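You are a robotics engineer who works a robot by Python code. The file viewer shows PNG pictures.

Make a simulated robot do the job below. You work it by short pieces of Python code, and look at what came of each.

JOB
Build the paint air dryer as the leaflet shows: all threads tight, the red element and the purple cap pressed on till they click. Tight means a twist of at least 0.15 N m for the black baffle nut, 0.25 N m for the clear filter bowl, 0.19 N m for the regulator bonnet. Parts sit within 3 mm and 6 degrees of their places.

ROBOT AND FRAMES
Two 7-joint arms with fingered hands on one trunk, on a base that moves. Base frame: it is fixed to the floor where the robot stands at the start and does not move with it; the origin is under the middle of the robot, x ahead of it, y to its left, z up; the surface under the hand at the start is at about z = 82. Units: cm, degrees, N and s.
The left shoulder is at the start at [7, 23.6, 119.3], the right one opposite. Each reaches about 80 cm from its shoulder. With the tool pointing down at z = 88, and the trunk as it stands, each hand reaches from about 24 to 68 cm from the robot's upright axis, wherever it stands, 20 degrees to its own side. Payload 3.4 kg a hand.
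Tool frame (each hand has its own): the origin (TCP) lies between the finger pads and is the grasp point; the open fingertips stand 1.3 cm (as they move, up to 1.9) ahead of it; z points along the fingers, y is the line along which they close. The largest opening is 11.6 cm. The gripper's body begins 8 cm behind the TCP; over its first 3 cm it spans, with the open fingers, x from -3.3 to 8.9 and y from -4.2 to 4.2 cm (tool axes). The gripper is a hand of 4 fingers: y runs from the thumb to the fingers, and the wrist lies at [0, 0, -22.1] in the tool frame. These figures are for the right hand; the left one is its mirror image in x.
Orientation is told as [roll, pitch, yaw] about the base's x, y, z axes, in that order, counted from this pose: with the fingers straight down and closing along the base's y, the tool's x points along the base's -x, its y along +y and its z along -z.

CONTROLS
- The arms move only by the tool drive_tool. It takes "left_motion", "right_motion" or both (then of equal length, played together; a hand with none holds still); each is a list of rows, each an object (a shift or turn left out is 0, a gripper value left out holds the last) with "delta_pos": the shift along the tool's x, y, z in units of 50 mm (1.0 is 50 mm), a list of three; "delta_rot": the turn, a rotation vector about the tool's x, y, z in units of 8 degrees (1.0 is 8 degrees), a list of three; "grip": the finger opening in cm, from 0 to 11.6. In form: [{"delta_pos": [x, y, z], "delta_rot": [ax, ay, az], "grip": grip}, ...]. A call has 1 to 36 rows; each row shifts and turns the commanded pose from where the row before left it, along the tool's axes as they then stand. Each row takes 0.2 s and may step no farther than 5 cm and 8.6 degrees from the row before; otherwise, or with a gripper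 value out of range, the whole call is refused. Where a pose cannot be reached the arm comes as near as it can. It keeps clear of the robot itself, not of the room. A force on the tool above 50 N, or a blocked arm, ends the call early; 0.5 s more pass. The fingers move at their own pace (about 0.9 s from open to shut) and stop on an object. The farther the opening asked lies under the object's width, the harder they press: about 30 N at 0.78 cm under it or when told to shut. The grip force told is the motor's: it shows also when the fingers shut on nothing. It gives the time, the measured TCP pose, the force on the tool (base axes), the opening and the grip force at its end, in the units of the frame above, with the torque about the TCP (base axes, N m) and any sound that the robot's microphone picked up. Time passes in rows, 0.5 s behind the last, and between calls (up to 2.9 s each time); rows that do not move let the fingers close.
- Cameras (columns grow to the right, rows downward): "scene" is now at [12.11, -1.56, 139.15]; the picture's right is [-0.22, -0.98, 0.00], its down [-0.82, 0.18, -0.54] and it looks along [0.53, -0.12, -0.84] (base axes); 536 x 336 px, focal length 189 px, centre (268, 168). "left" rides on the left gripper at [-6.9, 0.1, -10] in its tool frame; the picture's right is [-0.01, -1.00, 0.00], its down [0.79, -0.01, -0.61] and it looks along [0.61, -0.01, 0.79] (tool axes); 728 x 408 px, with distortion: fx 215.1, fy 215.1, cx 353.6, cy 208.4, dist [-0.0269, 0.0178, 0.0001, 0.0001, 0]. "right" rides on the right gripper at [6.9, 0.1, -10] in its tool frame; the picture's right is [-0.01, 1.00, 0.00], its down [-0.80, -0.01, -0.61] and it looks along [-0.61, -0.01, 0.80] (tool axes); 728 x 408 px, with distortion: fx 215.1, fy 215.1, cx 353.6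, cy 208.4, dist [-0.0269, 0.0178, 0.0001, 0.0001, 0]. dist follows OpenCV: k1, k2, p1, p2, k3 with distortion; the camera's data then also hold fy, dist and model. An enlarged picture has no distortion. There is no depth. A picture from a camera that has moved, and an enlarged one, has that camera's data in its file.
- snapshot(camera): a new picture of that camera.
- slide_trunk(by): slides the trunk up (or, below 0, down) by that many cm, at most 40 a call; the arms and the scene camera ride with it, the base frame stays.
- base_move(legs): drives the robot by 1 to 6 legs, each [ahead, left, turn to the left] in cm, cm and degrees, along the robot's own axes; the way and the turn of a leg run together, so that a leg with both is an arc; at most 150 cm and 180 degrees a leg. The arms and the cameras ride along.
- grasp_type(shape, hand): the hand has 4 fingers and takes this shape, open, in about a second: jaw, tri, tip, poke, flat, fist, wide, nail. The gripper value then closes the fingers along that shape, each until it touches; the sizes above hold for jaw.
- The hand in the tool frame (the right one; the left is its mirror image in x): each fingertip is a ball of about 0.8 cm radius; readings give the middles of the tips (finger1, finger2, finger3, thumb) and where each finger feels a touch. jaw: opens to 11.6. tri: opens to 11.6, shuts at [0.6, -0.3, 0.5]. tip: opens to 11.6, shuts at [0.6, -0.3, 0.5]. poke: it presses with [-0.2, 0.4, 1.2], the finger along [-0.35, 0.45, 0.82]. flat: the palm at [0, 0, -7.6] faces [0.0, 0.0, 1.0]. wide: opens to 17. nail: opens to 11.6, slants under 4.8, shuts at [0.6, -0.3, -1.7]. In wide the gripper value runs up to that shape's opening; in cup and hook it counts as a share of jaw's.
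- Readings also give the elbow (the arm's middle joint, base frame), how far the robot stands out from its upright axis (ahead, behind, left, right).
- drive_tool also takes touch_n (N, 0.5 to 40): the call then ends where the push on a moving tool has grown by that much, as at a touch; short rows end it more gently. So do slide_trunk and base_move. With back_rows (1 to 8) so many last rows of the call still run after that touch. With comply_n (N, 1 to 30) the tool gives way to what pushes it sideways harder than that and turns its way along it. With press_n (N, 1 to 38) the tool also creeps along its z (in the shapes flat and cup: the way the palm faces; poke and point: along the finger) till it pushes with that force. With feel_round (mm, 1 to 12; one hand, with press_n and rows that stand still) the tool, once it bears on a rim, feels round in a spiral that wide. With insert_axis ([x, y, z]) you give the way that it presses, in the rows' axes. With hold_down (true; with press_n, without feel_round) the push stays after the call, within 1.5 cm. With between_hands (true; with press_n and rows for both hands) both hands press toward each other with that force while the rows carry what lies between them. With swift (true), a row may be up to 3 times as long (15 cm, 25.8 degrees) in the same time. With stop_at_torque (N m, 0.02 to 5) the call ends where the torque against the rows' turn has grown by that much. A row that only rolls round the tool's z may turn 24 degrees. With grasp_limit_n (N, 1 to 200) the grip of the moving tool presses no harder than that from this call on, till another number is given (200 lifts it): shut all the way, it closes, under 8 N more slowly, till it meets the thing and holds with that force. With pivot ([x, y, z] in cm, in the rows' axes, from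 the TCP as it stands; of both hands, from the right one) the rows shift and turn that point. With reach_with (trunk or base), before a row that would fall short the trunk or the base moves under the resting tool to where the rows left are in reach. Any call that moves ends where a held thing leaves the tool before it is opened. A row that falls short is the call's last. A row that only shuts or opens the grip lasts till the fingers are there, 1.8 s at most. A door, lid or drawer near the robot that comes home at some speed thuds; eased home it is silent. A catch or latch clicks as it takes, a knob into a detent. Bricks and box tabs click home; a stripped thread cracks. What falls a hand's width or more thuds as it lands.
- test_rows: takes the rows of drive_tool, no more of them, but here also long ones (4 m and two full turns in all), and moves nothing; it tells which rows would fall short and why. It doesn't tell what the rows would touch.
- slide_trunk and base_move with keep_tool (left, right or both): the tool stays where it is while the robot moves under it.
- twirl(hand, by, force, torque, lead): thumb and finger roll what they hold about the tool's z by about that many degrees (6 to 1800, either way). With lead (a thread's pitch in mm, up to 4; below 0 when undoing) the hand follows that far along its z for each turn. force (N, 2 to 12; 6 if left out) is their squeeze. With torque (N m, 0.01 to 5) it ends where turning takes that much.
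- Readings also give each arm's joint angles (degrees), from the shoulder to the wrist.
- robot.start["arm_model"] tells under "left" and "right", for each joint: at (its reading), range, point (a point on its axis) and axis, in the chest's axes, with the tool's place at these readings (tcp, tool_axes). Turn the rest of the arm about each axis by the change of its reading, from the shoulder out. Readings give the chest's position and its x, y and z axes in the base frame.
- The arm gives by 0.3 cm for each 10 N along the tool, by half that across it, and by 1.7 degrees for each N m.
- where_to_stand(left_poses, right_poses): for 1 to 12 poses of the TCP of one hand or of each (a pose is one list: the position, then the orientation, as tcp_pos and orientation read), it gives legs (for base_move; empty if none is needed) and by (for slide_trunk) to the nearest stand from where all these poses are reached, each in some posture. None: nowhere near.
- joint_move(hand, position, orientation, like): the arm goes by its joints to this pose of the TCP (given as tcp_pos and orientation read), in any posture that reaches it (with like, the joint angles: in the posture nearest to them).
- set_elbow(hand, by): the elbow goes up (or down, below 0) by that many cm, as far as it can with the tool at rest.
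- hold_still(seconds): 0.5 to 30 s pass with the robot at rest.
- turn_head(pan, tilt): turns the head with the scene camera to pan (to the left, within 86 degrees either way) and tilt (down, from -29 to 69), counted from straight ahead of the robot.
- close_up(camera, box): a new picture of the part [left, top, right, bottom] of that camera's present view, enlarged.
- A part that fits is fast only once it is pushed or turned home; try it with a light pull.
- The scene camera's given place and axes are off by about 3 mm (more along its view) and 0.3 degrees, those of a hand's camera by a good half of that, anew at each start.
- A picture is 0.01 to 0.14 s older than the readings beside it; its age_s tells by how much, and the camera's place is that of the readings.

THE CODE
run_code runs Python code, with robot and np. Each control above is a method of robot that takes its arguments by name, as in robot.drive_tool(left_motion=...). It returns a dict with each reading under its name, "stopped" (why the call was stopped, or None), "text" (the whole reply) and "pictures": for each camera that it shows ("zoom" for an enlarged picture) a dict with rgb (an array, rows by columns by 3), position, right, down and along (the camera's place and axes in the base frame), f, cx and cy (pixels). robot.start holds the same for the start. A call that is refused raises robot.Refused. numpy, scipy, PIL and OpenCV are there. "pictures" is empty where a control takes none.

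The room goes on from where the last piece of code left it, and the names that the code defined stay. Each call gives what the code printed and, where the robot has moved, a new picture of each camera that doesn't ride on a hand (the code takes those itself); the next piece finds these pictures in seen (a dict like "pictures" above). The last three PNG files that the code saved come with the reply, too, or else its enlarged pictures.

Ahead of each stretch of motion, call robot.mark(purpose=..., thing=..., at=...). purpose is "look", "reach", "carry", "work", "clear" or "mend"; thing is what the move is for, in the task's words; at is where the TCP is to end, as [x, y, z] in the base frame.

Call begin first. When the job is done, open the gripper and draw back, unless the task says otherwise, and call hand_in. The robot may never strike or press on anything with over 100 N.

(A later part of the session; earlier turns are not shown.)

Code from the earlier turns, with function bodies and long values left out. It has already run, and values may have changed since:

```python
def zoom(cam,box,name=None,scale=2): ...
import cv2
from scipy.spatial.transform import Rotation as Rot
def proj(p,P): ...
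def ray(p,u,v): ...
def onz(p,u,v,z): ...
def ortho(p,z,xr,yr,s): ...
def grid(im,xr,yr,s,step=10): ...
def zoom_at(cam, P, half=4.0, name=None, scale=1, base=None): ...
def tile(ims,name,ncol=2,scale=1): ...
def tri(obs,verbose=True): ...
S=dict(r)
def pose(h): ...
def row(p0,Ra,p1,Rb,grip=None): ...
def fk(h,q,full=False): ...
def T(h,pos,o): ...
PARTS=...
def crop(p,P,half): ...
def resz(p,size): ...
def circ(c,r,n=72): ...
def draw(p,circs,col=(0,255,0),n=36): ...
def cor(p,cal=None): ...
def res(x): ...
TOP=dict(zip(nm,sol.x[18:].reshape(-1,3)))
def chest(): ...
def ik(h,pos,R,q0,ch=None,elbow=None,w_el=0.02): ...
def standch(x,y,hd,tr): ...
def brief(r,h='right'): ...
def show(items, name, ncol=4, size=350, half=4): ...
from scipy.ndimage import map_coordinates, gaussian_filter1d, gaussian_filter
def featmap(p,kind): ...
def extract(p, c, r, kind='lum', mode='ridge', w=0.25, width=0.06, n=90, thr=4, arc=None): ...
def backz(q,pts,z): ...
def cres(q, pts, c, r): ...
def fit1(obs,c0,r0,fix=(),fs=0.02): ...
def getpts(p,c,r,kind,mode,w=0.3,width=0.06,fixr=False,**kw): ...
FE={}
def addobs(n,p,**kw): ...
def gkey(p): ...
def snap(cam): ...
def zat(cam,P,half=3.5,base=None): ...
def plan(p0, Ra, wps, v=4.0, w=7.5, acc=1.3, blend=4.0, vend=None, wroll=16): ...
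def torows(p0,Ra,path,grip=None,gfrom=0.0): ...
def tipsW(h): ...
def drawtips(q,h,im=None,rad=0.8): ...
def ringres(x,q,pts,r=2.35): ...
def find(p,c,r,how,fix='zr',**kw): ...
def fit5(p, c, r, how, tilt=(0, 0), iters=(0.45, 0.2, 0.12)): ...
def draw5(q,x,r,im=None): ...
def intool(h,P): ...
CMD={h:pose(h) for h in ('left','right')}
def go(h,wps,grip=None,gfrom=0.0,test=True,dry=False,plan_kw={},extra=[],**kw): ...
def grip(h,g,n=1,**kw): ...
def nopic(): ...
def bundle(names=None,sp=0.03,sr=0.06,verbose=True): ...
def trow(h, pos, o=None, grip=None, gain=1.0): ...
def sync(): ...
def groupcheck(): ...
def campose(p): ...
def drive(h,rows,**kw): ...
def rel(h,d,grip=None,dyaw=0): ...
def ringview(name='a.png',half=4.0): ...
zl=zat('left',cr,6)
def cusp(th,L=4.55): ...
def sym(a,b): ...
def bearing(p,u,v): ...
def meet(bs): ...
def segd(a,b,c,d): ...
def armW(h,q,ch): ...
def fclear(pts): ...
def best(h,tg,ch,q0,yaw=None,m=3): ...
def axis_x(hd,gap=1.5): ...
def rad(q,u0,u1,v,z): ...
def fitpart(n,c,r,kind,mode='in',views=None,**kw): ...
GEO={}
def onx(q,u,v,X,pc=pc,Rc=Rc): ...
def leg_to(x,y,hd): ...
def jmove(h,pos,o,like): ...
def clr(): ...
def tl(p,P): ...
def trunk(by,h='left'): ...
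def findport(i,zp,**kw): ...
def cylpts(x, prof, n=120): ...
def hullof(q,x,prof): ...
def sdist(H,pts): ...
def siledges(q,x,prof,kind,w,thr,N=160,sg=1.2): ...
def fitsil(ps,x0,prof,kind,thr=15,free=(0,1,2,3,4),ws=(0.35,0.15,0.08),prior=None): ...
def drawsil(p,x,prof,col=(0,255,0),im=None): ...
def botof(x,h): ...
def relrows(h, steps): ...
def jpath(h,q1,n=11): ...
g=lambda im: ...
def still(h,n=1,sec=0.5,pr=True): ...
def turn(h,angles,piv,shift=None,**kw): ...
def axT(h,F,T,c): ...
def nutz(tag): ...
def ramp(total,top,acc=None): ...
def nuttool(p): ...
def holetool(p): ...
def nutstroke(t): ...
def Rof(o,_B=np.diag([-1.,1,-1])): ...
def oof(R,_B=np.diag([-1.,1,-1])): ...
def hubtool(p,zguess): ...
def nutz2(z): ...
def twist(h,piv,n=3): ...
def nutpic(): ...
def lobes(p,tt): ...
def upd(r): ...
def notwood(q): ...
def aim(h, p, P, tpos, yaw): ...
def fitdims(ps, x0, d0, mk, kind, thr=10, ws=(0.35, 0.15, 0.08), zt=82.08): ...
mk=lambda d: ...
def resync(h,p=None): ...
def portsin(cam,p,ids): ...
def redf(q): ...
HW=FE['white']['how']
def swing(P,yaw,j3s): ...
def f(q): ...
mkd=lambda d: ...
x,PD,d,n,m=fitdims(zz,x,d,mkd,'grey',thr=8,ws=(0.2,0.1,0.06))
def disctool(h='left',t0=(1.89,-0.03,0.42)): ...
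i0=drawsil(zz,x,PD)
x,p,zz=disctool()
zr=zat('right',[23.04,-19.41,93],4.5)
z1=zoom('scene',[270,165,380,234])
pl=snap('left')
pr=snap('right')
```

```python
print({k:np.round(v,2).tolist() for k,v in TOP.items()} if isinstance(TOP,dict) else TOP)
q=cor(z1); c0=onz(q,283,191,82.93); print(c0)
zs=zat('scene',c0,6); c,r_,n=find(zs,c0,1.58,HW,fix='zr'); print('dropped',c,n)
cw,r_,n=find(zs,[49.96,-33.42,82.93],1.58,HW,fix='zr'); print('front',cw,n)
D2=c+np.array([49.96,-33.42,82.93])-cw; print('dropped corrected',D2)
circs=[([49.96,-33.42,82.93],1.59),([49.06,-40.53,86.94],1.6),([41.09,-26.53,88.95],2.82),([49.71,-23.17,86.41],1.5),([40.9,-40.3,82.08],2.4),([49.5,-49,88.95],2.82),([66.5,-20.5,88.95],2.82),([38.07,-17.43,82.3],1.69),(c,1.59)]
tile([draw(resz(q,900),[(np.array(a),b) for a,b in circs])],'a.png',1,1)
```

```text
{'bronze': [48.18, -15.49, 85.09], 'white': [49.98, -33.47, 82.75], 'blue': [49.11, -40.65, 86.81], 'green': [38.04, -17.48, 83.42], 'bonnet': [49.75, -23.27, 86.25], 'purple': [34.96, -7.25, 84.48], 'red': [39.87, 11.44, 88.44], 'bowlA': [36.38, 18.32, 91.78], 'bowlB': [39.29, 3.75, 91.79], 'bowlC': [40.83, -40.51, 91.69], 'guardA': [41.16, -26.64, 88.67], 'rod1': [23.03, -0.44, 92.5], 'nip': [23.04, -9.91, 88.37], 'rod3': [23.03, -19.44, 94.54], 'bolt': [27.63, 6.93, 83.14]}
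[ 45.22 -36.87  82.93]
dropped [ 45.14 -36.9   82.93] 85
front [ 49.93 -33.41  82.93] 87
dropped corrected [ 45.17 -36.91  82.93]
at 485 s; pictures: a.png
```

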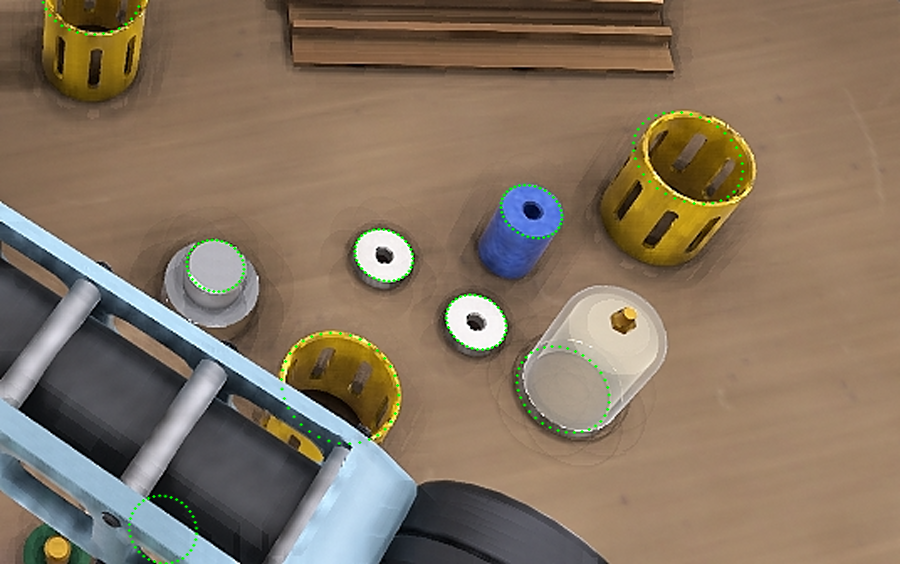

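```python
robot.mark(purpose='clear',thing='white disc',at=[43,-3.7,105])
resync('left')
r=go('left',[(CMD['left'][0]+[0,0,4],85),([38,-12,104],45),([43,-3.7,105],16.5)],grip=4.0,gfrom=0.3,plan_kw=dict(v=4,w=8.3))
print(S['left_elbow'],S['right_elbow'],S['stands out'])
leg=leg_to(2.3,-23.7,30); print(leg)
# the column's corners along the arc
cp,cR=chest(); h0=np.degrees(np.arctan2(cR[1,0],cR[0,0])); pos=cp[:2].copy(); hd=h0; mx=[]
for i in range(100):
    Rz=Rot.from_euler('z',hd+leg[2]/200,degrees=True).as_matrix()[:2,:2]; pos=pos+Rz@np.array(leg[:2])/100; hd+=leg[2]/100
    if i%10==9: mx.append((np.round(pos,1).tolist(),round(hd),round(axis_x(hd,0)-pos[0],1)))
print(mx)
```

```text
t=488.4 left pos [43.11, -3.65, 104.88] ori [0.0, 0.3, 16.5] F [1.6, -0.3, -0.6] T [-0.03, 0.0, 0.03] open 4.04 gf 0.1 stopped=None
   left joints allow a turn about the tool's z of: [210.0, -130.0]
   measured-commanded [ 0.11  0.05 -0.12]
   picture pose [ 43.03  -3.7  104.84] [-0.17  0.22 16.61] minus commanded [ 0.03  0.   -0.16]
[51.67, 24.65, 134.71] [-12.99, -46.78, 134.95] [43.1, 26.3, 54.8, 54.1]
[-0.9762238006039521, -26.64367471117731, 73.66702663352967]
[([4.4, -1.1], -36, np.float64(4.5)), ([2.9, -3.3], -29, np.float64(7.6)), ([1.6, -5.7], -22, np.float64(10.4)), ([0.7, -8.2], -14, np.float64(12.8)), ([0.1, -10.8], -7, np.float64(14.9)), ([-0.1, -13.4], 1, np.float64(16.3)), ([-0.0, -16.1], 8, np.float64(14.8)), ([0.4, -18.7], 15, np.float64(12.9)), ([1.2, -21.3], 23, np.float64(10.6)), ([2.3, -23.7], 30, np.float64(7.9))]
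at 488 s; pictures: scene
```

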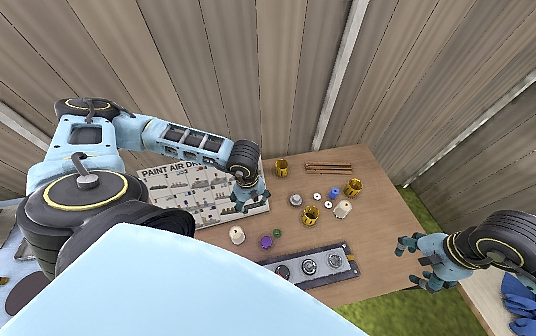

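```python
robot.mark(purpose='reach',thing='white disc',at=[49.2,-31.7,83.4])
r=brief(robot.base_move(legs=[leg]),'right'); sync(); print(S['robot x, y, heading'],S['chest position'],S['left_tcp_pos'],S['left_orientation'],S['right_joint angles'])
r=brief(robot.turn_head(pan=-35,tilt=58))
r=brief(robot.grasp_type(shape='nail',hand='right')); print(S['right_fingertips'],S['right_opening'])
pl=snap('left'); pr=snap('right'); tile([pl,pr],'a.png',2,1)
```

```text
t=492.1 right pos [43.92, -25.12, 109.87] ori [-0.4, 0.1, 164.1] F [-0.1, 0.2, -0.5] T [0.0, 0.03, 0.01] open 4.02 gf 0.1 stopped=None
[1.83, -23.97, 29.5] [2.14, -23.55, 140.02] [17.33, 10.49, 104.81] [0.0, 0.5, 89.9] [65.2, 66.9, -80.2, 130.3, -106.2, 85.9, 18.6]
t=493.9 right pos [43.92, -25.16, 109.87] ori [-0.4, 0.1, 164.1] F [-0.9, -0.6, -0.5] T [-0.02, 0.01, 0.02] open 4.02 gf 0.0 stopped=None
t=494.8 right pos [43.92, -25.16, 109.87] ori [-0.4, 0.1, 164.1] F [-0.2, 0.3, -0.1] T [-0.01, 0.01, 0.0] open 11.54 gf 0.1 stopped=None
[[1.92, 6.52, 0.45], [-1.91, 6.45, 0.54], [-1.91, -6.46, 0.5], [1.88, -6.42, 0.48]] 11.54
at 495 s; pictures: scene, a.png
```

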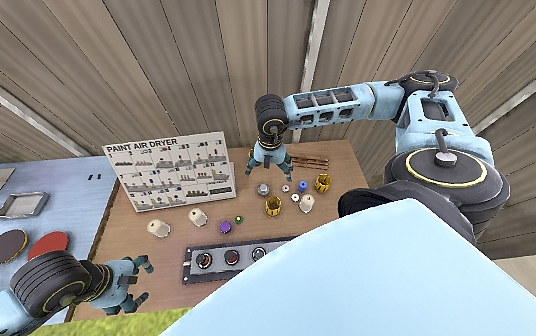

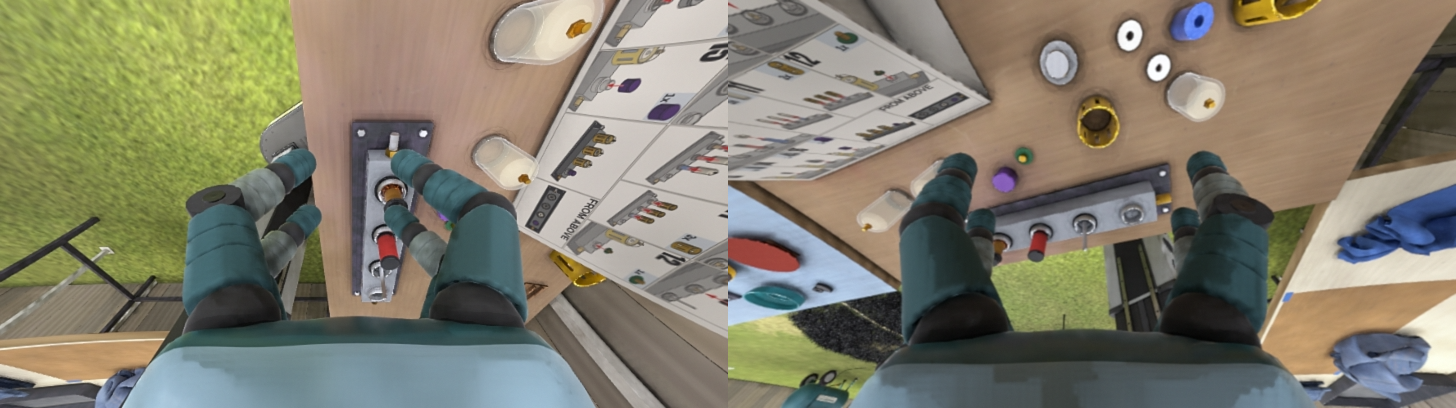

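```python
portsin('right',pr,(1,2,3)); portsin('left',pl,(0,1,2,3))
V7={}
for k,P in dict(d1=[49.96,-33.42,82.93],d2=D2,blue=[49.06,-40.53,85],bowlC=[40.9,-40.3,86],guardA=[41.09,-26.53,86],bonnet=[49.71,-23.17,84.5],green=[38.07,-17.43,82.8],purple=[34.87,-7.21,83.5]).items():
    V7[k]=zat('right',P,3.6 if k not in('bowlC','guardA') else 5.5,base=pr)
for k,P in (('d1',[49.96,-33.42,82.93]),('d2',D2)):
    c,r_,n=find(V7[k],P,1.58,HW,fix='z'); print(k,c,round(r_,2),n)
tile([cv2.resize(V7[k]['rgb'],None,fx=0.66,fy=0.66) for k in V7],'a.png',3,1)
```

```text
right port 1 [23.28 -9.91 88.27] off [0.24 0.02 0.  ] 45
   right port 2 [ 23.28 -19.36  88.28] off [0.23 0.07 0.  ] 85
   right port 3 [ 23.28 -28.84  88.27] off [0.23 0.09 0.  ] 37
   left port 0 [23.15 -0.4  88.28] off [0.12 0.04 0.  ] 58
   left port 1 [23.14 -9.9  88.27] off [0.09 0.03 0.  ] 42
   left port 2 [ 23.16 -19.42  88.28] off [0.11 0.01 0.  ] 65
   left port 3 [ 23.16 -28.93  88.27] off [0.11 0.01 0.  ] 62
d1 [ 50.09 -33.33  82.93] 1.58 90
d2 [ 45.31 -36.79  82.93] 1.58 90
at 495 s; pictures: a.png
```

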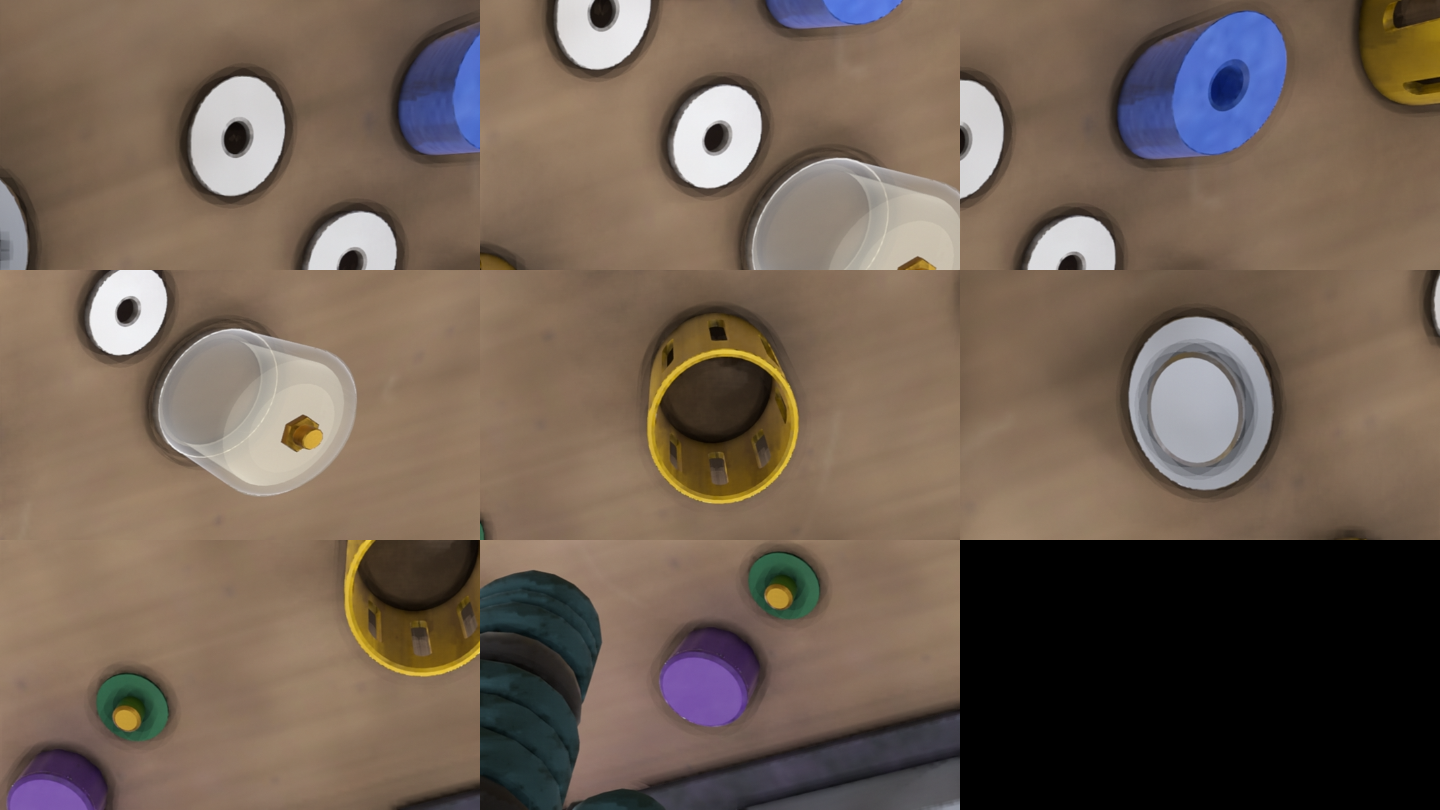

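```python
resync('right',pr)
r=go('right',[([49.25,-31.65,94],115),([49.25,-31.65,85.5],115)],grip=4.2,plan_kw=dict(v=3.5))
print(S['right_fingertips'])
p=snap('right'); zz=zat('right',[50.05,-33.37,82.9],3.0,base=p)
x,PD,d,n,m=fitdims(zz,[50.05,-33.37],[0.85,1.59],mkd,'grey',thr=8,ws=(0.3,0.1,0.06)); print(x,d,n,m,tl(zz,x[:3]))
tile([p,drawsil(zz,x,PD)],'a.png',2,1)
```

```text
t=497.9 right pos [49.43, -31.76, 85.72] ori [-0.1, -0.1, 115.0] F [0.4, 0.2, -0.2] T [0.01, -0.01, 0.02] open 4.17 gf 0.0 stopped=None
   right joints allow a turn about the tool's z of: [130.0, -230.0]
   measured-commanded [ 0.18 -0.11  0.22]
   picture pose [ 49.19 -31.79  85.88] [ -0.07  -0.1  114.99] minus commanded [-0.06 -0.14  0.38]
[[1.91, 2.76, -1.54], [-1.86, 2.62, -1.55], [-1.82, -2.73, -1.5], [1.93, -2.69, -1.45]]
[ 49.9  -33.41  82.9    0.     0.  ] [0.82 1.62] 152 154 [1.78 0.04 2.98]
at 498 s; pictures: scene, a.png
```

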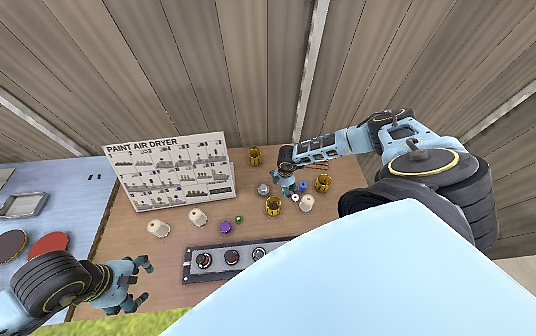

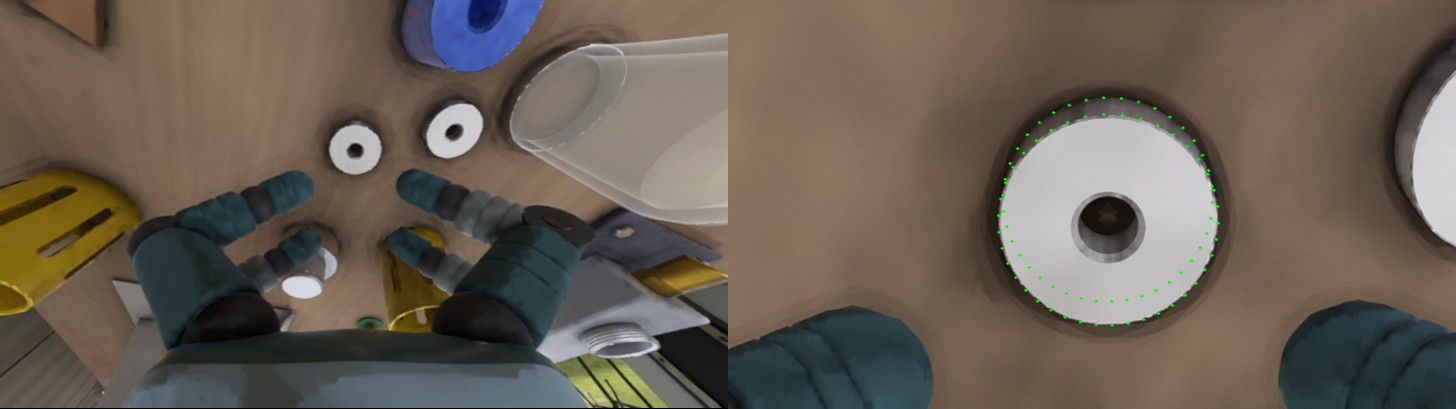

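```python
def byradius(zz,x,rfit,rtrue):
    # slide a fitted centre along the ray so that its radius is the true one
    o=cor(zz)['position']; return o+(np.array(x[:3])-o)*rtrue/rfit
xd=byradius(zz,x,d[1],1.595); print(tl(zz,xd))
tg=aim('right',zz,xd,[1.9,0.0,-1.1],109); print(tg,CMD['right'][0])
r=go('right',[(tg+[0,0,1.5],109),(tg,109)],plan_kw=dict(v=1.2,blend=0.6),extra=[{'delta_pos':[0,0,0.1/5]}]*8,touch_n=2.5)
print(S['right_fingertips'])
p=snap('right'); zz=zat('right',[50.0,-33.4,82.9],3.0,base=p)
x,PD_,d,n,m=fitdims(zz,[50.0,-33.4],[0.85,1.59],mkd,'grey',thr=8,ws=(0.3,0.1,0.06)); print(x,d,n,m,tl(zz,x[:3]),tl(zz,byradius(zz,x,d[1],1.595)))
tile([p,drawsil(zz,x,PD_)],'a.png',2,1)
```

```text
[1.87 0.04 2.76]
[ 49.39 -31.56  81.63] [ 49.25 -31.65  85.5 ]
t=501.1 right pos [49.41, -31.63, 81.36] ori [0.1, 0.0, 109.0] F [-0.1, 0.9, 1.6] T [-0.01, 0.03, 0.0] open 4.12 gf 0.1 stopped=stopped in row 10 (right hand): the force on the tool changed by as much as was asked; the commanded pose now lies on the row's line, as far along as the tool got
   right_touch: [[1.79, 2.56, -0.59], -, [-1.96, -2.56, -0.65], [1.6, -2.58, -0.56]]
   right joints allow a turn about the tool's z of: [130.0, -240.0]
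   stopped in row 10 (right hand): the force on the tool changed by as much as was asked; the commanded pose now lies on the row's line, as far along as the tool got
   picture pose [ 49.29 -31.63  81.51] [  0.07   0.04 109.09] minus commanded [-0.12 -0.    0.15]
[[1.91, 2.76, -1.54], [-1.93, 2.71, -1.47], [-1.82, -2.73, -1.5], [1.93, -2.69, -1.45]]
[ 49.97 -33.53  82.9    0.     0.  ] [0.82 1.6 ] 160 160 [ 2.01 -0.02 -1.39] [ 2.04 -0.02 -1.44]
at 501 s; pictures: scene, a.png
```

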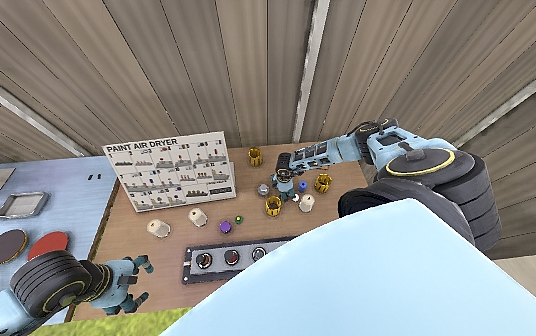

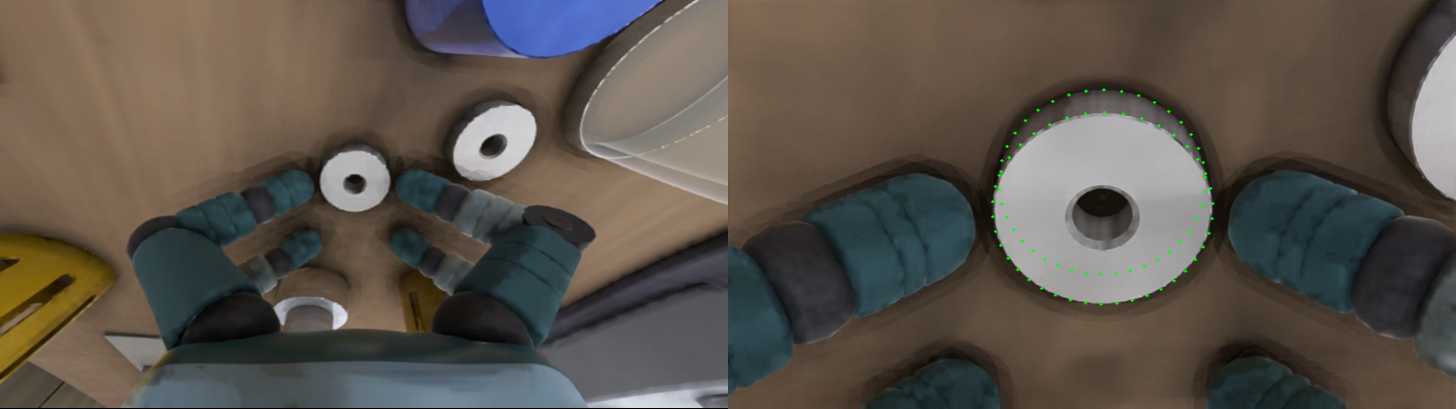

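```python
def disc_on_rod(zrel,h='right',t0=(1.88,0,-1.43)):
    p=snap(h); pc,Rc=campose(p); c0=pc+Rc@np.array(t0)
    zz=zat(h,c0,2.6,base=p); c,r_,n=find(zz,c0,1.58,{**HW,'thr':10,'w':0.3},fix='zr'); print('   disc',c,n,'tool',tl(zz,c))
    z3=zat(h,FE['port2']['c'],3.0,base=p); z4=zat(h,FE['port3']['c'],3.0,base=p)
    c3,n3=findport(2,z3); c4,n4=findport(3,z4); d3=c3-FE['port2']['c']; d4=c4-FE['port3']['c']; print('   ports',d3,n3,d4,n4)
    tile([p,draw(cor(zz),[(c,1.58)]),draw(cor(z3),[(c3,1.92)]),draw(cor(z4),[(c4,1.92)])],'a.png',2,1)
    assert n>45 and n4>40
    dd=(d3+d4)/2 if n3>30 and np.linalg.norm(d3-d4)<0.15 else d4
    sh=FE['port2']['c']+dd-c; sh[2]=0; print('   shift',sh); assert np.linalg.norm(sh)<0.7
    gap=c[2]-0.85-94.6; rest=c[2]-0.85-zrel-gap-0.6
    st=[sh+[0,0,-max(gap-0.45,0)*0.5],[0,0,-max(gap-0.45,0)*0.5]]+[[0,0,-(min(gap,0.45)+0.6)/4]]*4
    k=int(np.ceil(rest/0.5)); st+=[[0,0,-rest/k]]*k
    return drive(h,relrows(h,st),touch_n=2.5)
r=drive('right',[{'delta_pos':[0.17/5,-0.02/5,-0.02/5]},{'grip':0.6}],grasp_limit_n=6,press_n=2)
print(S['right_fingertips'])
robot.mark(purpose='carry',thing='white disc',at=[22.43,-17.63,88.1])
pz=CMD['right'][0].copy()
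r=go('right',[(pz+[0,0,12],109),([34,-23,96.6],109),([22.43,-17.63,96.6],109),([22.43,-17.63,94.9],109)],plan_kw=dict(v=3.8,acc=1.0,blend=3))
assert S['right_gripper_force']>2
r=disc_on_rod(88.7)
zl=zat('left',[23.04,-19.41,91],4); pr=snap('right'); tile([zl,pr],'b.png',2,1)
```

```text
t=502.1 right pos [49.48, -31.78, 81.28] ori [0.1, 0.0, 109.0] F [-0.7, 0.7, 0.4] T [0.0, -0.01, 0.0] open 2.32 gf 6.5 stopped=None
   right_touch: [[1.93, 1.67, -1.6], -, -, [1.72, -1.4, -1.57]]
   right joints allow a turn about the tool's z of: [130.0, -230.0]
   picture pose [ 49.46 -31.61  81.39] [  0.1    0.   108.95] minus commanded [-0.02  0.17  0.11]
[[1.86, 2.24, -1.77], [-1.91, 1.66, -1.97], [-1.9, -1.6, -1.92], [1.87, -2.1, -1.65]]
   SOUND: heard: thud
   SOUND: heard: thud
t=504.3 right pos [44.34, -28.98, 94.39] ori [-0.2, 0.1, 109.0] F [1.2, -0.8, -0.3] T [0.04, 0.03, -0.02] open 0.84 gf 6.0 stopped=stopped in row 9 (right hand): the held thing left the tool; the commanded pose is now the measured one
   right joints allow a turn about the tool's z of: [110.0, -250.0]
   heard: thud
   stopped in row 9 (right hand): the held thing left the tool; the commanded pose is now the measured one
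   picture pose [ 44.47 -29.04  94.48] [ -0.14  -0.07 108.96] minus commanded [ 0.13 -0.06  0.09]
   disc [ 45.33 -30.84  95.91] 16 tool [ 1.98 -0.22 -1.43]
   ports [1.27 0.32 0.  ] 8 [0.19 0.09 0.  ] 53
Traceback (most recent call last):
  File "code181", line 21, in <module>
    r=disc_on_rod(88.7)
  File "code181", line 8, in disc_on_rod
    assert n>45 and n4>40
           ^^^^^^^^^^^^^^
AssertionError
at 505 s; pictures: scene, a.png
```

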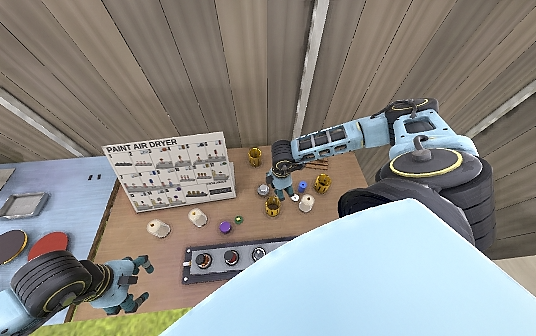

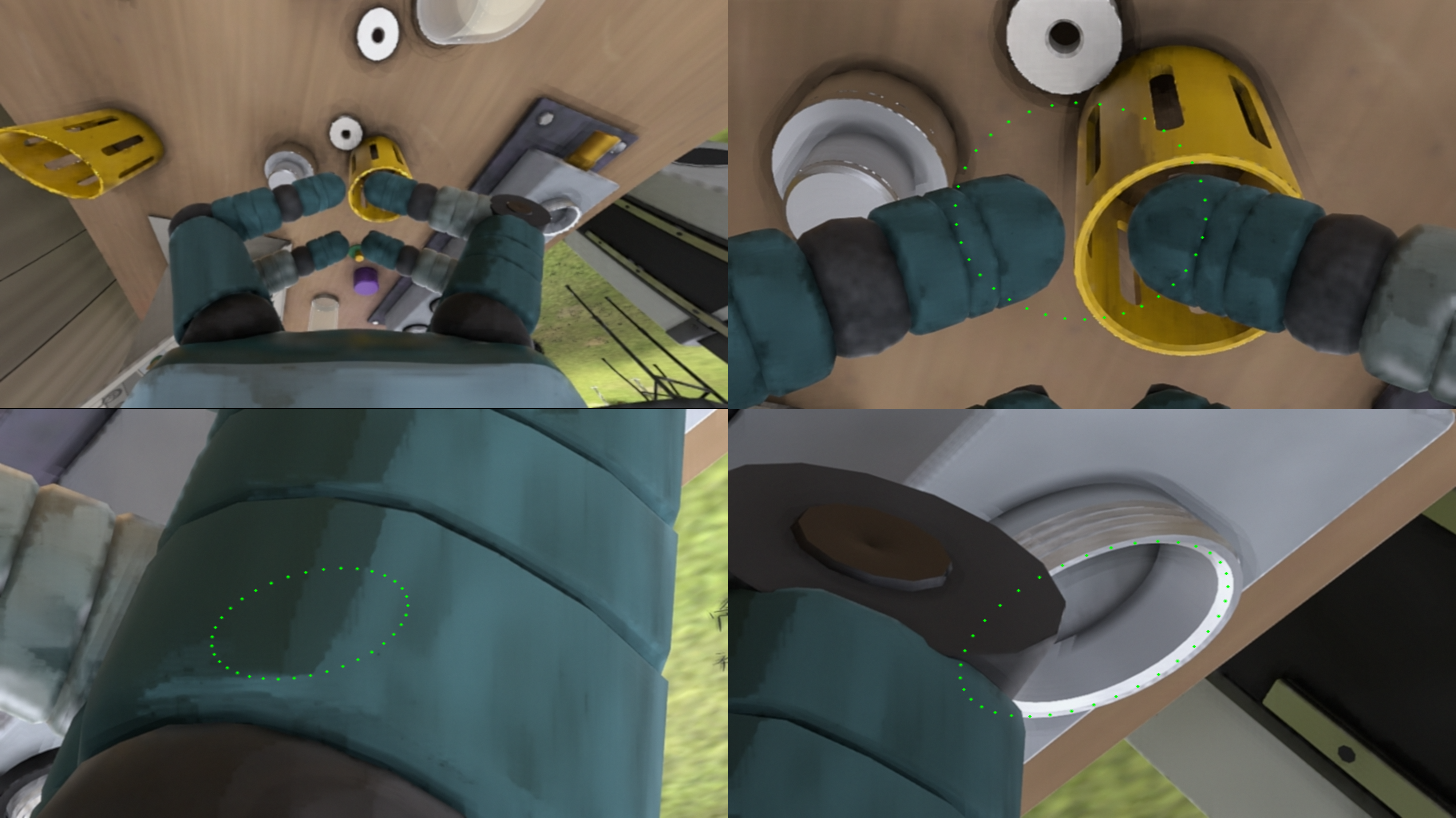

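```python
p=snap('right'); q=cor(p)
c0=onz(q,345,133,82.92); za=zat('right',c0,3.5,base=p); DA,r_,n=find(za,c0,1.58,HW,fix='z'); print('A',DA,r_,n)
zb=zat('right',D2,3.5,base=p); DB,r_,n=find(zb,D2,1.58,HW,fix='z'); print('B',DB,r_,n)
zg=zat('right',[41.1,-26.5,86],5.5,base=p); cg,r_,n=find(zg,FE['guardA']['c'],2.82,FE['guardA']['how'],fix='z'); print('guardA',cg,r_,n)
zs=zat('scene',[45,-33,83],12)
tile([draw(cor(za),[(DA,1.58),([cg[0],cg[1],82.08],2.95)]),draw(cor(zb),[(DB,1.58),([41,-40.35,82.08],2.55)]),zs],'a.png',2,1)
print(np.linalg.norm((DA-cg)[:2]))
```

```text
A [ 45.29 -28.75  82.92] 1.5854921156466113 90
B [ 45.21 -36.91  82.93] 1.582166998515887 90
guardA [ 41.12 -26.52  88.96] 2.8158101588273015 68
4.721225677888579
at 505 s; pictures: a.png
```

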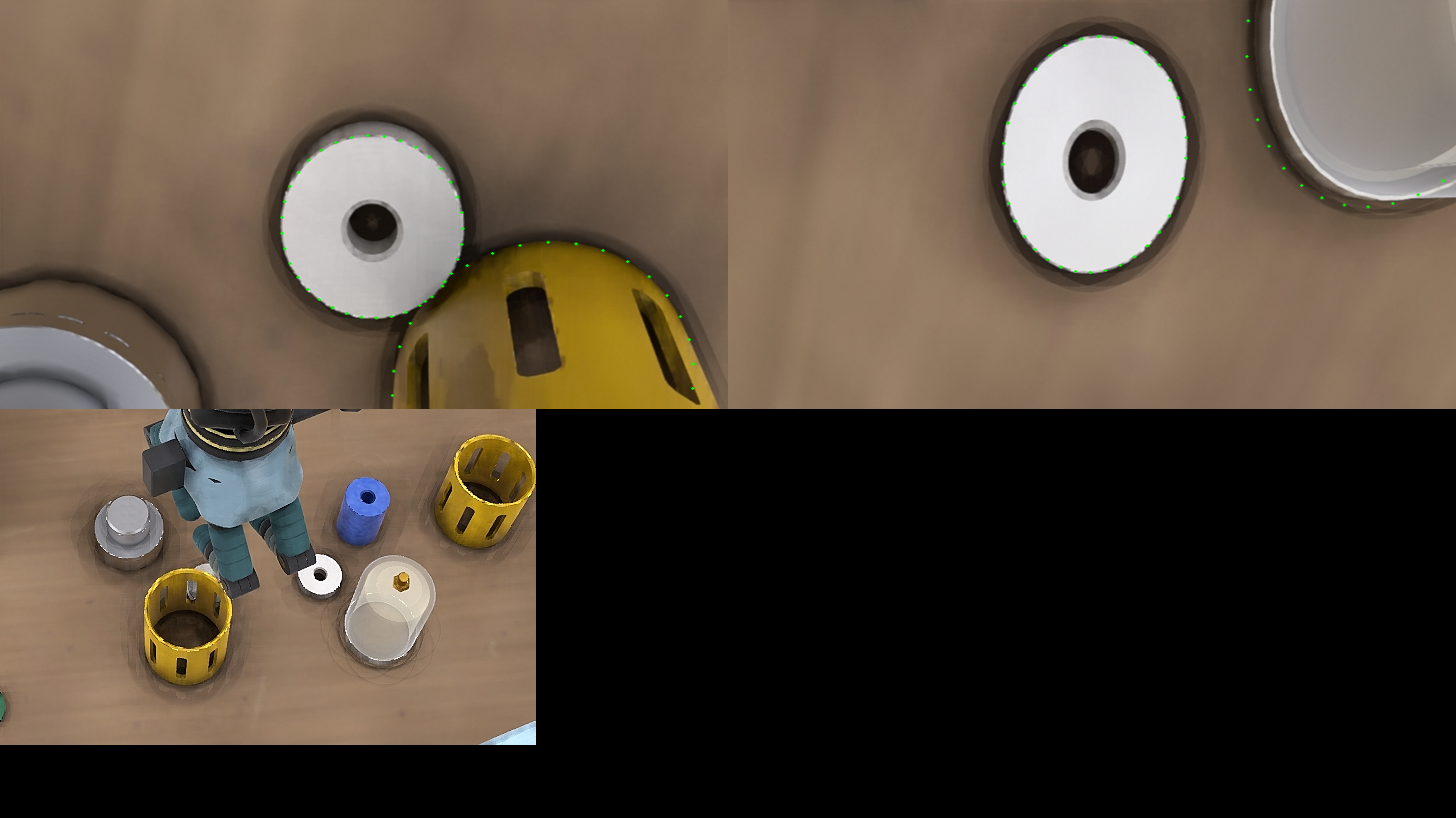

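```python
def handpts(o_near,o_far,h='right'):
    P=[]
    sx=1 if h=='right' else -1
    for xx,o in ((1.9*sx,o_near),(-1.9*sx,o_far)):
        ty=o/2+0.8; k=4.6+0.3*(o-4.5)
        J=[(ty,0.45,0.85),(ty+0.63+0.1*(4.5-o),-1.5,0.92),(k-0.25,-3.6,1.0),(k,-4.6,1.3),(2.9,-8.6,1.3)]
        for sy in (1,-1):
            for a,b in zip(J[:-1],J[1:]):
                for t in np.linspace(0,1,5): v=np.array(a)*(1-t)+np.array(b)*t; P.append([xx,sy*v[0],v[1],v[2]])
    for xx in np.linspace(4.5,7.9,4):
        for yy in (-1.2,0,1.2): P.append([xx*sx,yy,-9.0,1.0])
    return np.array(P)
OBS={'blue':[(49.06,-40.53,1.6,86.94)],'bowlC':[(40.95,-40.4,2.45,90.6),(40.95,-40.4,0.9,92)],'guardA':[(41.1,-26.53,2.96,88.96)],'guardB':[(49.4,-49.4,2.96,88.96)],
 'bonnet':[(49.71,-23.17,2.55,84.5),(49.71,-23.17,1.5,86.4)],'dA':[(45.27,-28.75,1.6,82.93)],'dB':[(45.19,-36.91,1.6,82.93)]}
def clearance(P,yaw,states,skip=(),h='right',obs=None):
    R=Rof([0,0,yaw]); best_=(9,None)
    for st in states:
        H=handpts(*st,h); W=np.array(P)+H[:,:3]@R.T
        for k,cs in (obs or OBS).items():
            if k in skip: continue
            for cx,cy,r_,zt in cs:
                dr=np.hypot(W[:,0]-cx,W[:,1]-cy)-r_; dz=W[:,2]-zt
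                d=np.where((dr>0)&(dz>0),np.hypot(dr,dz),np.maximum(dr,dz))-H[:,3]
                if d.min()<best_[0]: best_=(round(float(d.min()),2),k)
    return best_
for nm,D,sk in (('B',DB,('dB',)),('A',DA,('dA','dB','blue'))):
    res=[]
    for yaw in range(-180,180,4):
        R=Rof([0,0,yaw])
        for mode,tx,sts in (('near',1.9,[(3.9,3.9),(2.6,1.5),(2.6,0)]),('far',-1.9,[(3.9,3.9),(1.5,2.6),(0,2.6)]),('V',0,[(2.0,2.0),(0.3,0.3)])):
            P=np.array([D[0],D[1],83.3])-R@[tx,0,0]; res.append((clearance(P,yaw,sts,sk),mode,yaw))
    for mode in ('near','far','V'): print(nm,sorted([r for r in res if r[1]==mode],key=lambda r:-r[0][0])[:4])
```

```text
B [((0.23, 'blue'), 'near', 80), ((0.17, 'bowlC'), 'near', 84), ((-0.05, 'blue'), 'near', 76), ((-0.11, 'bowlC'), 'near', 88)]
B [((0.23, 'blue'), 'far', -100), ((0.17, 'bowlC'), 'far', -96), ((-0.05, 'blue'), 'far', -104), ((-0.11, 'bowlC'), 'far', -92)]
B [((-0.25, 'blue'), 'V', -132), ((-0.35, 'blue'), 'V', -136), ((-0.5, 'blue'), 'V', -128), ((-0.59, 'blue'), 'V', -140)]
A [((0.45, 'bonnet'), 'near', -24), ((0.42, 'bonnet'), 'near', -52), ((0.35, 'bonnet'), 'near', -28), ((0.34, 'bonnet'), 'near', -48)]
A [((0.45, 'bonnet'), 'far', 156), ((0.42, 'bonnet'), 'far', 128), ((0.35, 'bonnet'), 'far', 152), ((0.34, 'bonnet'), 'far', 132)]
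A [((-0.82, 'guardA'), 'V', -28), ((-0.82, 'guardA'), 'V', 152), ((-0.92, 'guardA'), 'V', -32), ((-0.92, 'guardA'), 'V', -24)]
at 505 s; pictures: none, as the robot has not moved
```

```python
for yaw in (126,130,134):
    P=np.array([DA[0],DA[1],83.3])-Rof([0,0,yaw])@[-1.9,0,0]; print(yaw,P,clearance(P,yaw,[(3.9,3.9),(1.5,2.6),(0,2.6)],('dA',)))
robot.mark(purpose='mend',thing='white disc',at=[46.5,-30.2,83.3])
r=brief(robot.grasp_type(shape='jaw',hand='right')); resync('right')
P=np.array([DA[0],DA[1],83.3])-Rof([0,0,130])@[-1.9,0,0]
r=go('right',[(P+[0,0,8.5],130)],grip=3.9,plan_kw=dict(v=1.5,w=5))
print(S['right_opening'])
p=snap('right'); zz=zat('right',DA,3.0,base=p)
c,r_,n=find(zz,DA,1.58,HW,fix='z'); print(c,r_,n,tl(zz,c))
tile([p,draw(cor(zz),[(c,r_)])],'a.png',2,1)
```

```text
126 [ 46.4  -30.28  83.3 ] (0.31, 'guardA')
130 [ 46.51 -30.2   83.3 ] (0.38, 'bonnet')
134 [ 46.61 -30.11  83.3 ] (0.3, 'bonnet')
t=505.4 right pos [44.41, -28.94, 94.37] ori [-0.3, 0.1, 109.0] F [0.1, 0.1, 0.8] T [0.02, -0.03, 0.04] open 11.37 gf 0.0 stopped=None
t=507.2 right pos [46.66, -30.52, 91.75] ori [0.0, 0.2, 130.1] F [0.1, -0.4, 0.4] T [0.0, -0.02, -0.01] open 3.91 gf 0.0 stopped=None
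   right joints allow a turn about the tool's z of: [140.0, -220.0]
   measured-commanded [ 0.15 -0.32 -0.05]
   picture pose [ 46.58 -30.39  91.85] [ -0.04   0.32 130.08] minus commanded [ 0.07 -0.19  0.05]
3.91
[ 45.33 -28.72  82.92] 1.5823052719133797 85 [-2.13 -0.11  8.92]
at 507 s; pictures: scene, a.png
```

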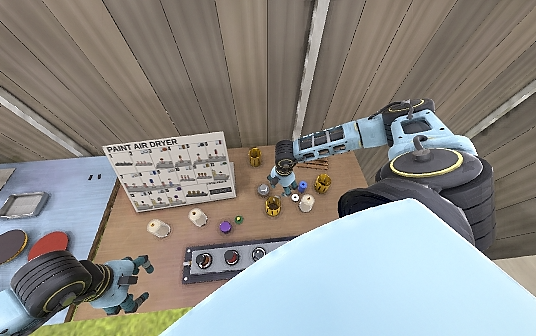

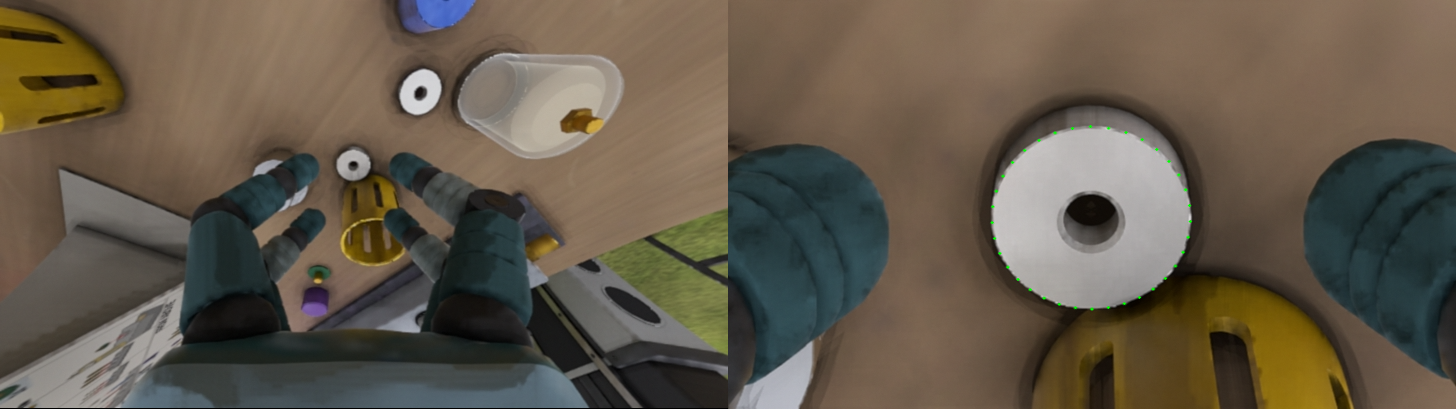

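```python
tg=aim('right',zz,c,[-1.87,0.0,0.85],130); print(tg)
r=go('right',[(tg+[0,0,6.5],130),(tg,130)],plan_kw=dict(v=1.5,blend=0.8),extra=[{'delta_pos':[0,0,0.1/5]}]*7,touch_n=2.5)
print(S['right_fingertips'])
p=snap('right'); zz=zat('right',DA,2.6,base=p)
x,PD_,d,n,m=fitdims(zz,DA,[0.85,1.59],mkd,'grey',thr=8,ws=(0.3,0.1,0.06)); print(x,d,n,m,tl(zz,x[:3]),tl(zz,byradius(zz,x,d[1],1.595)))
c,r_,n=find(zz,x[:3],1.58,HW,fix='r'); print(c,n,tl(zz,c))
tile([p,drawsil(zz,x,PD_)],'a.png',2,1)
```

```text
[ 46.46 -29.96  83.72]
t=512.2 right pos [46.52, -30.05, 83.21] ori [0.0, 0.4, 130.0] F [0.2, -0.3, 2.2] T [0.03, -0.02, -0.01] open 3.91 gf 0.0 stopped=stopped in row 13 (right hand): the force on the tool changed by as much as was asked; the commanded pose now lies on the row's line, as far along as the tool got
   right_touch: [-, [-2.12, 3.05, 1.32], -, [1.39, -2.98, 1.45]]
   right joints allow a turn about the tool's z of: [170.0, -230.0]
   stopped in row 13 (right hand): the force on the tool changed by as much as was asked; the commanded pose now lies on the row's line, as far along as the tool got
   picture pose [ 46.36 -29.98  83.42] [  0.05   0.32 130.  ] minus commanded [-0.16  0.07  0.21]
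[[1.9, 2.72, 0.44], [-1.9, 2.7, 0.38], [-1.92, -2.73, 0.39], [1.92, -2.83, 0.49]]
[ 45.26 -28.75  82.93   0.     0.  ] [0.85 1.59] 158 158 [-1.65  0.05  0.48] [-1.68  0.05  0.51]
[ 45.26 -28.74  82.91] 86 [-1.67  0.05  0.51]
at 512 s; pictures: scene, a.png
```

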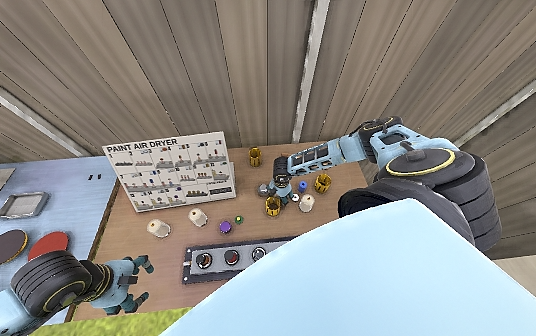

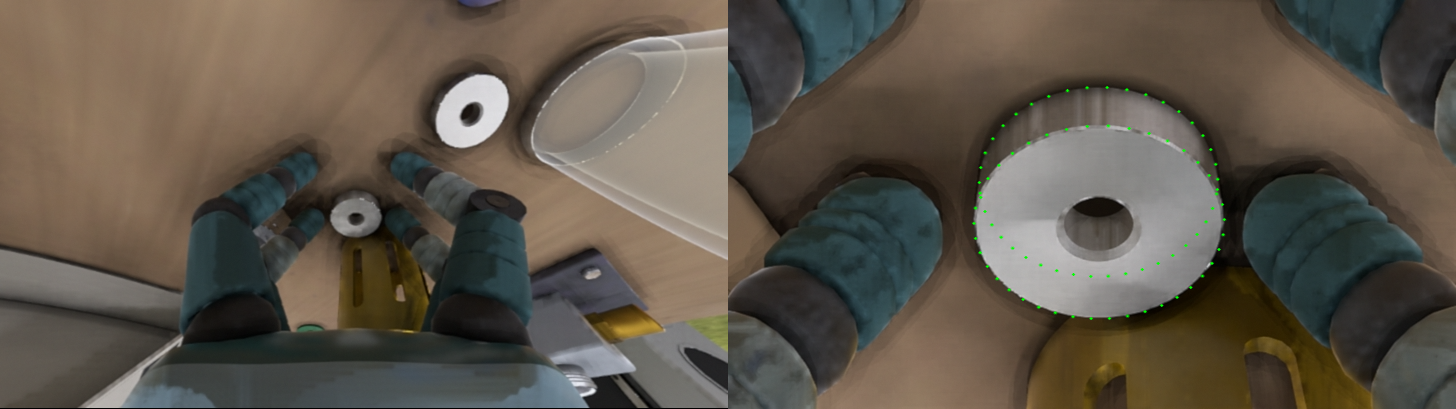

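```python
BOXD=None
def toolzoom(h,t,half=2.6):
    p=snap(h); pc,Rc=campose(p); return zat(h,pc+Rc@np.array(t,float),half,base=p)
def discin(h='right',t0=(-1.88,0.0,0.45)):
    z=toolzoom(h,t0); pc,Rc=campose(z); c,r_,n=find(z,pc+Rc@np.array(t0),1.58,{**HW,'thr':10},fix='r'); t=tl(z,c); print('   disc in tool',np.round(t,3).tolist(),n); return t,z,c
t0,zA,_=discin(t0=(-1.67,0.05,0.5))
r=drive('right',[{'delta_pos':[0.2/5,0.05/5,-0.03/5]},{},{},{},{},{},{}],press_n=9)
print(S['right_fingertips'])
t1,zB,_=discin(t0=(-1.87,0.0,0.35))
def tipv(z):
    # image rows of the far fingertips' lower outline, as tool-frame ray slopes
    F=gaussian_filter(featmap(z,'green'),1.0)>15; pc,Rc=campose(z); o=[]
    for sy in (-1,1):
        u,v=proj(z,pc+Rc@np.array([-1.9,sy*2.75,0.45])).astype(int); W=F[v-70:v,u-25:u+25]; k=np.nonzero(W.any(1))[0].min()
        d=ray(z,u,v-70+k); d=Rc.T@(d[1] if isinstance(d,tuple) else d); o.append(round(-10+d[2]/-d[0]*8.8,3))
    return o
print(tipv(zA),tipv(zB))
tile([zA,zB],'a.png',2,1)
```

```text
disc in tool [-1.664, 0.045, 0.505] 87
t=513.7 right pos [46.62, -29.99, 83.36] ori [0.0, 0.2, 130.1] F [-0.3, 0.6, 8.8] T [0.03, -0.01, -0.02] open 3.98 gf 0.0 stopped=None
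   right_mean force: [-0.69, 0.96, 7.78]
   right_touch: [-, [-1.96, 3.05, 1.26], -, [1.77, -3.02, 1.34]]
   right joints allow a turn about the tool's z of: [170.0, -230.0]
   measured-commanded [ 0.01  0.24 -0.  ]
   picture pose [ 46.41 -29.99  83.41] [  0.01   0.04 130.04] minus commanded [-0.2   0.24  0.04]
[[1.9, 2.72, 0.44], [-1.89, 2.76, 0.42], [-1.92, -2.73, 0.39], [1.97, -2.67, 0.48]]
   disc in tool [-1.693, 0.096, 0.494] 89
[np.float64(1.513), np.float64(1.513)] [np.float64(1.512), np.float64(1.534)]
at 514 s; pictures: scene, a.png
```

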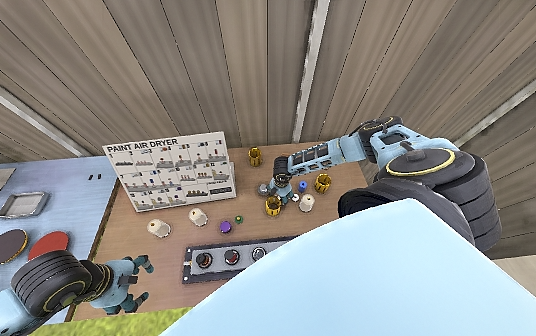

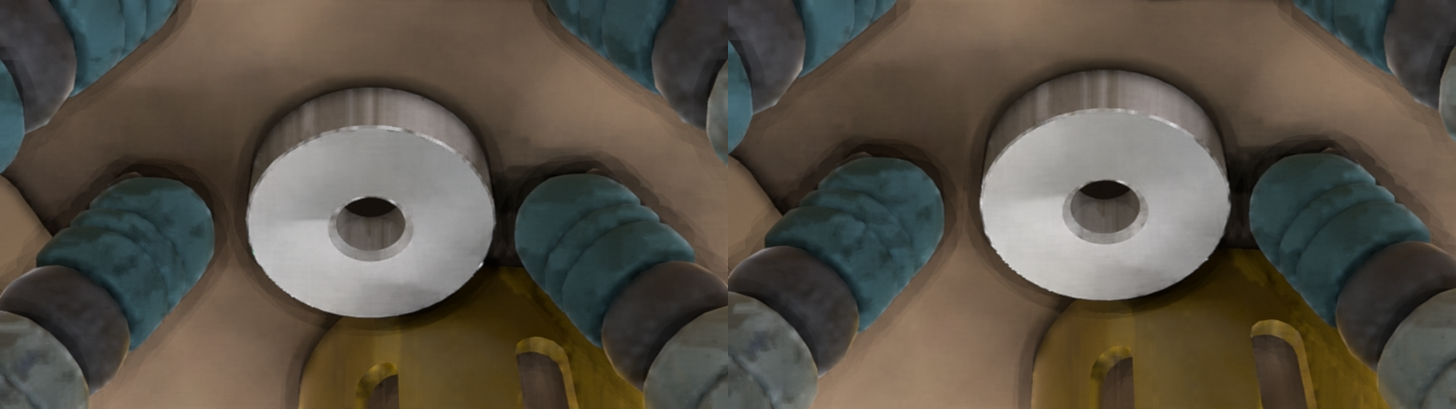

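```python
r=drive('right',[{'delta_pos':[0,0,-0.2/5]},{'delta_pos':[0,0,-0.17/5]}])
t1,zB,_=discin(t0=(-1.87,0.0,0.6))
# the bonnet's top from earlier pictures
HBN=dict(kind='lum',mode='in',width=0.03,w=0.3,thr=6)
print(GEO.get('bonnet') if isinstance(GEO,dict) else None, PARTS.get('bonnet') if isinstance(PARTS,dict) else None)
tile([zB,draw(cor(V7['bonnet']),[([49.85,-23.1,86.41],1.45),([49.85,-23.1,84.5],2.55)])],'a.png',2,1)
```

```text
t=514.6 right pos [46.52, -30.34, 83.58] ori [0.1, 0.3, 130.1] F [-0.6, 0.0, 0.1] T [-0.02, 0.02, -0.01] open 3.94 gf 0.1 stopped=None
   right joints allow a turn about the tool's z of: [140.0, -230.0]
   measured-commanded [-0.09 -0.11 -0.15]
   picture pose [ 46.57 -30.25  83.6 ] [  0.14   0.21 130.01] minus commanded [-0.04 -0.02 -0.13]
   disc in tool [-1.881, -0.063, 0.664] 88
(array([ 49.71, -23.17,  86.41]), np.float64(1.4583561992844642)) (50, -23.5, 83.5)
at 515 s; pictures: scene, a.png
```

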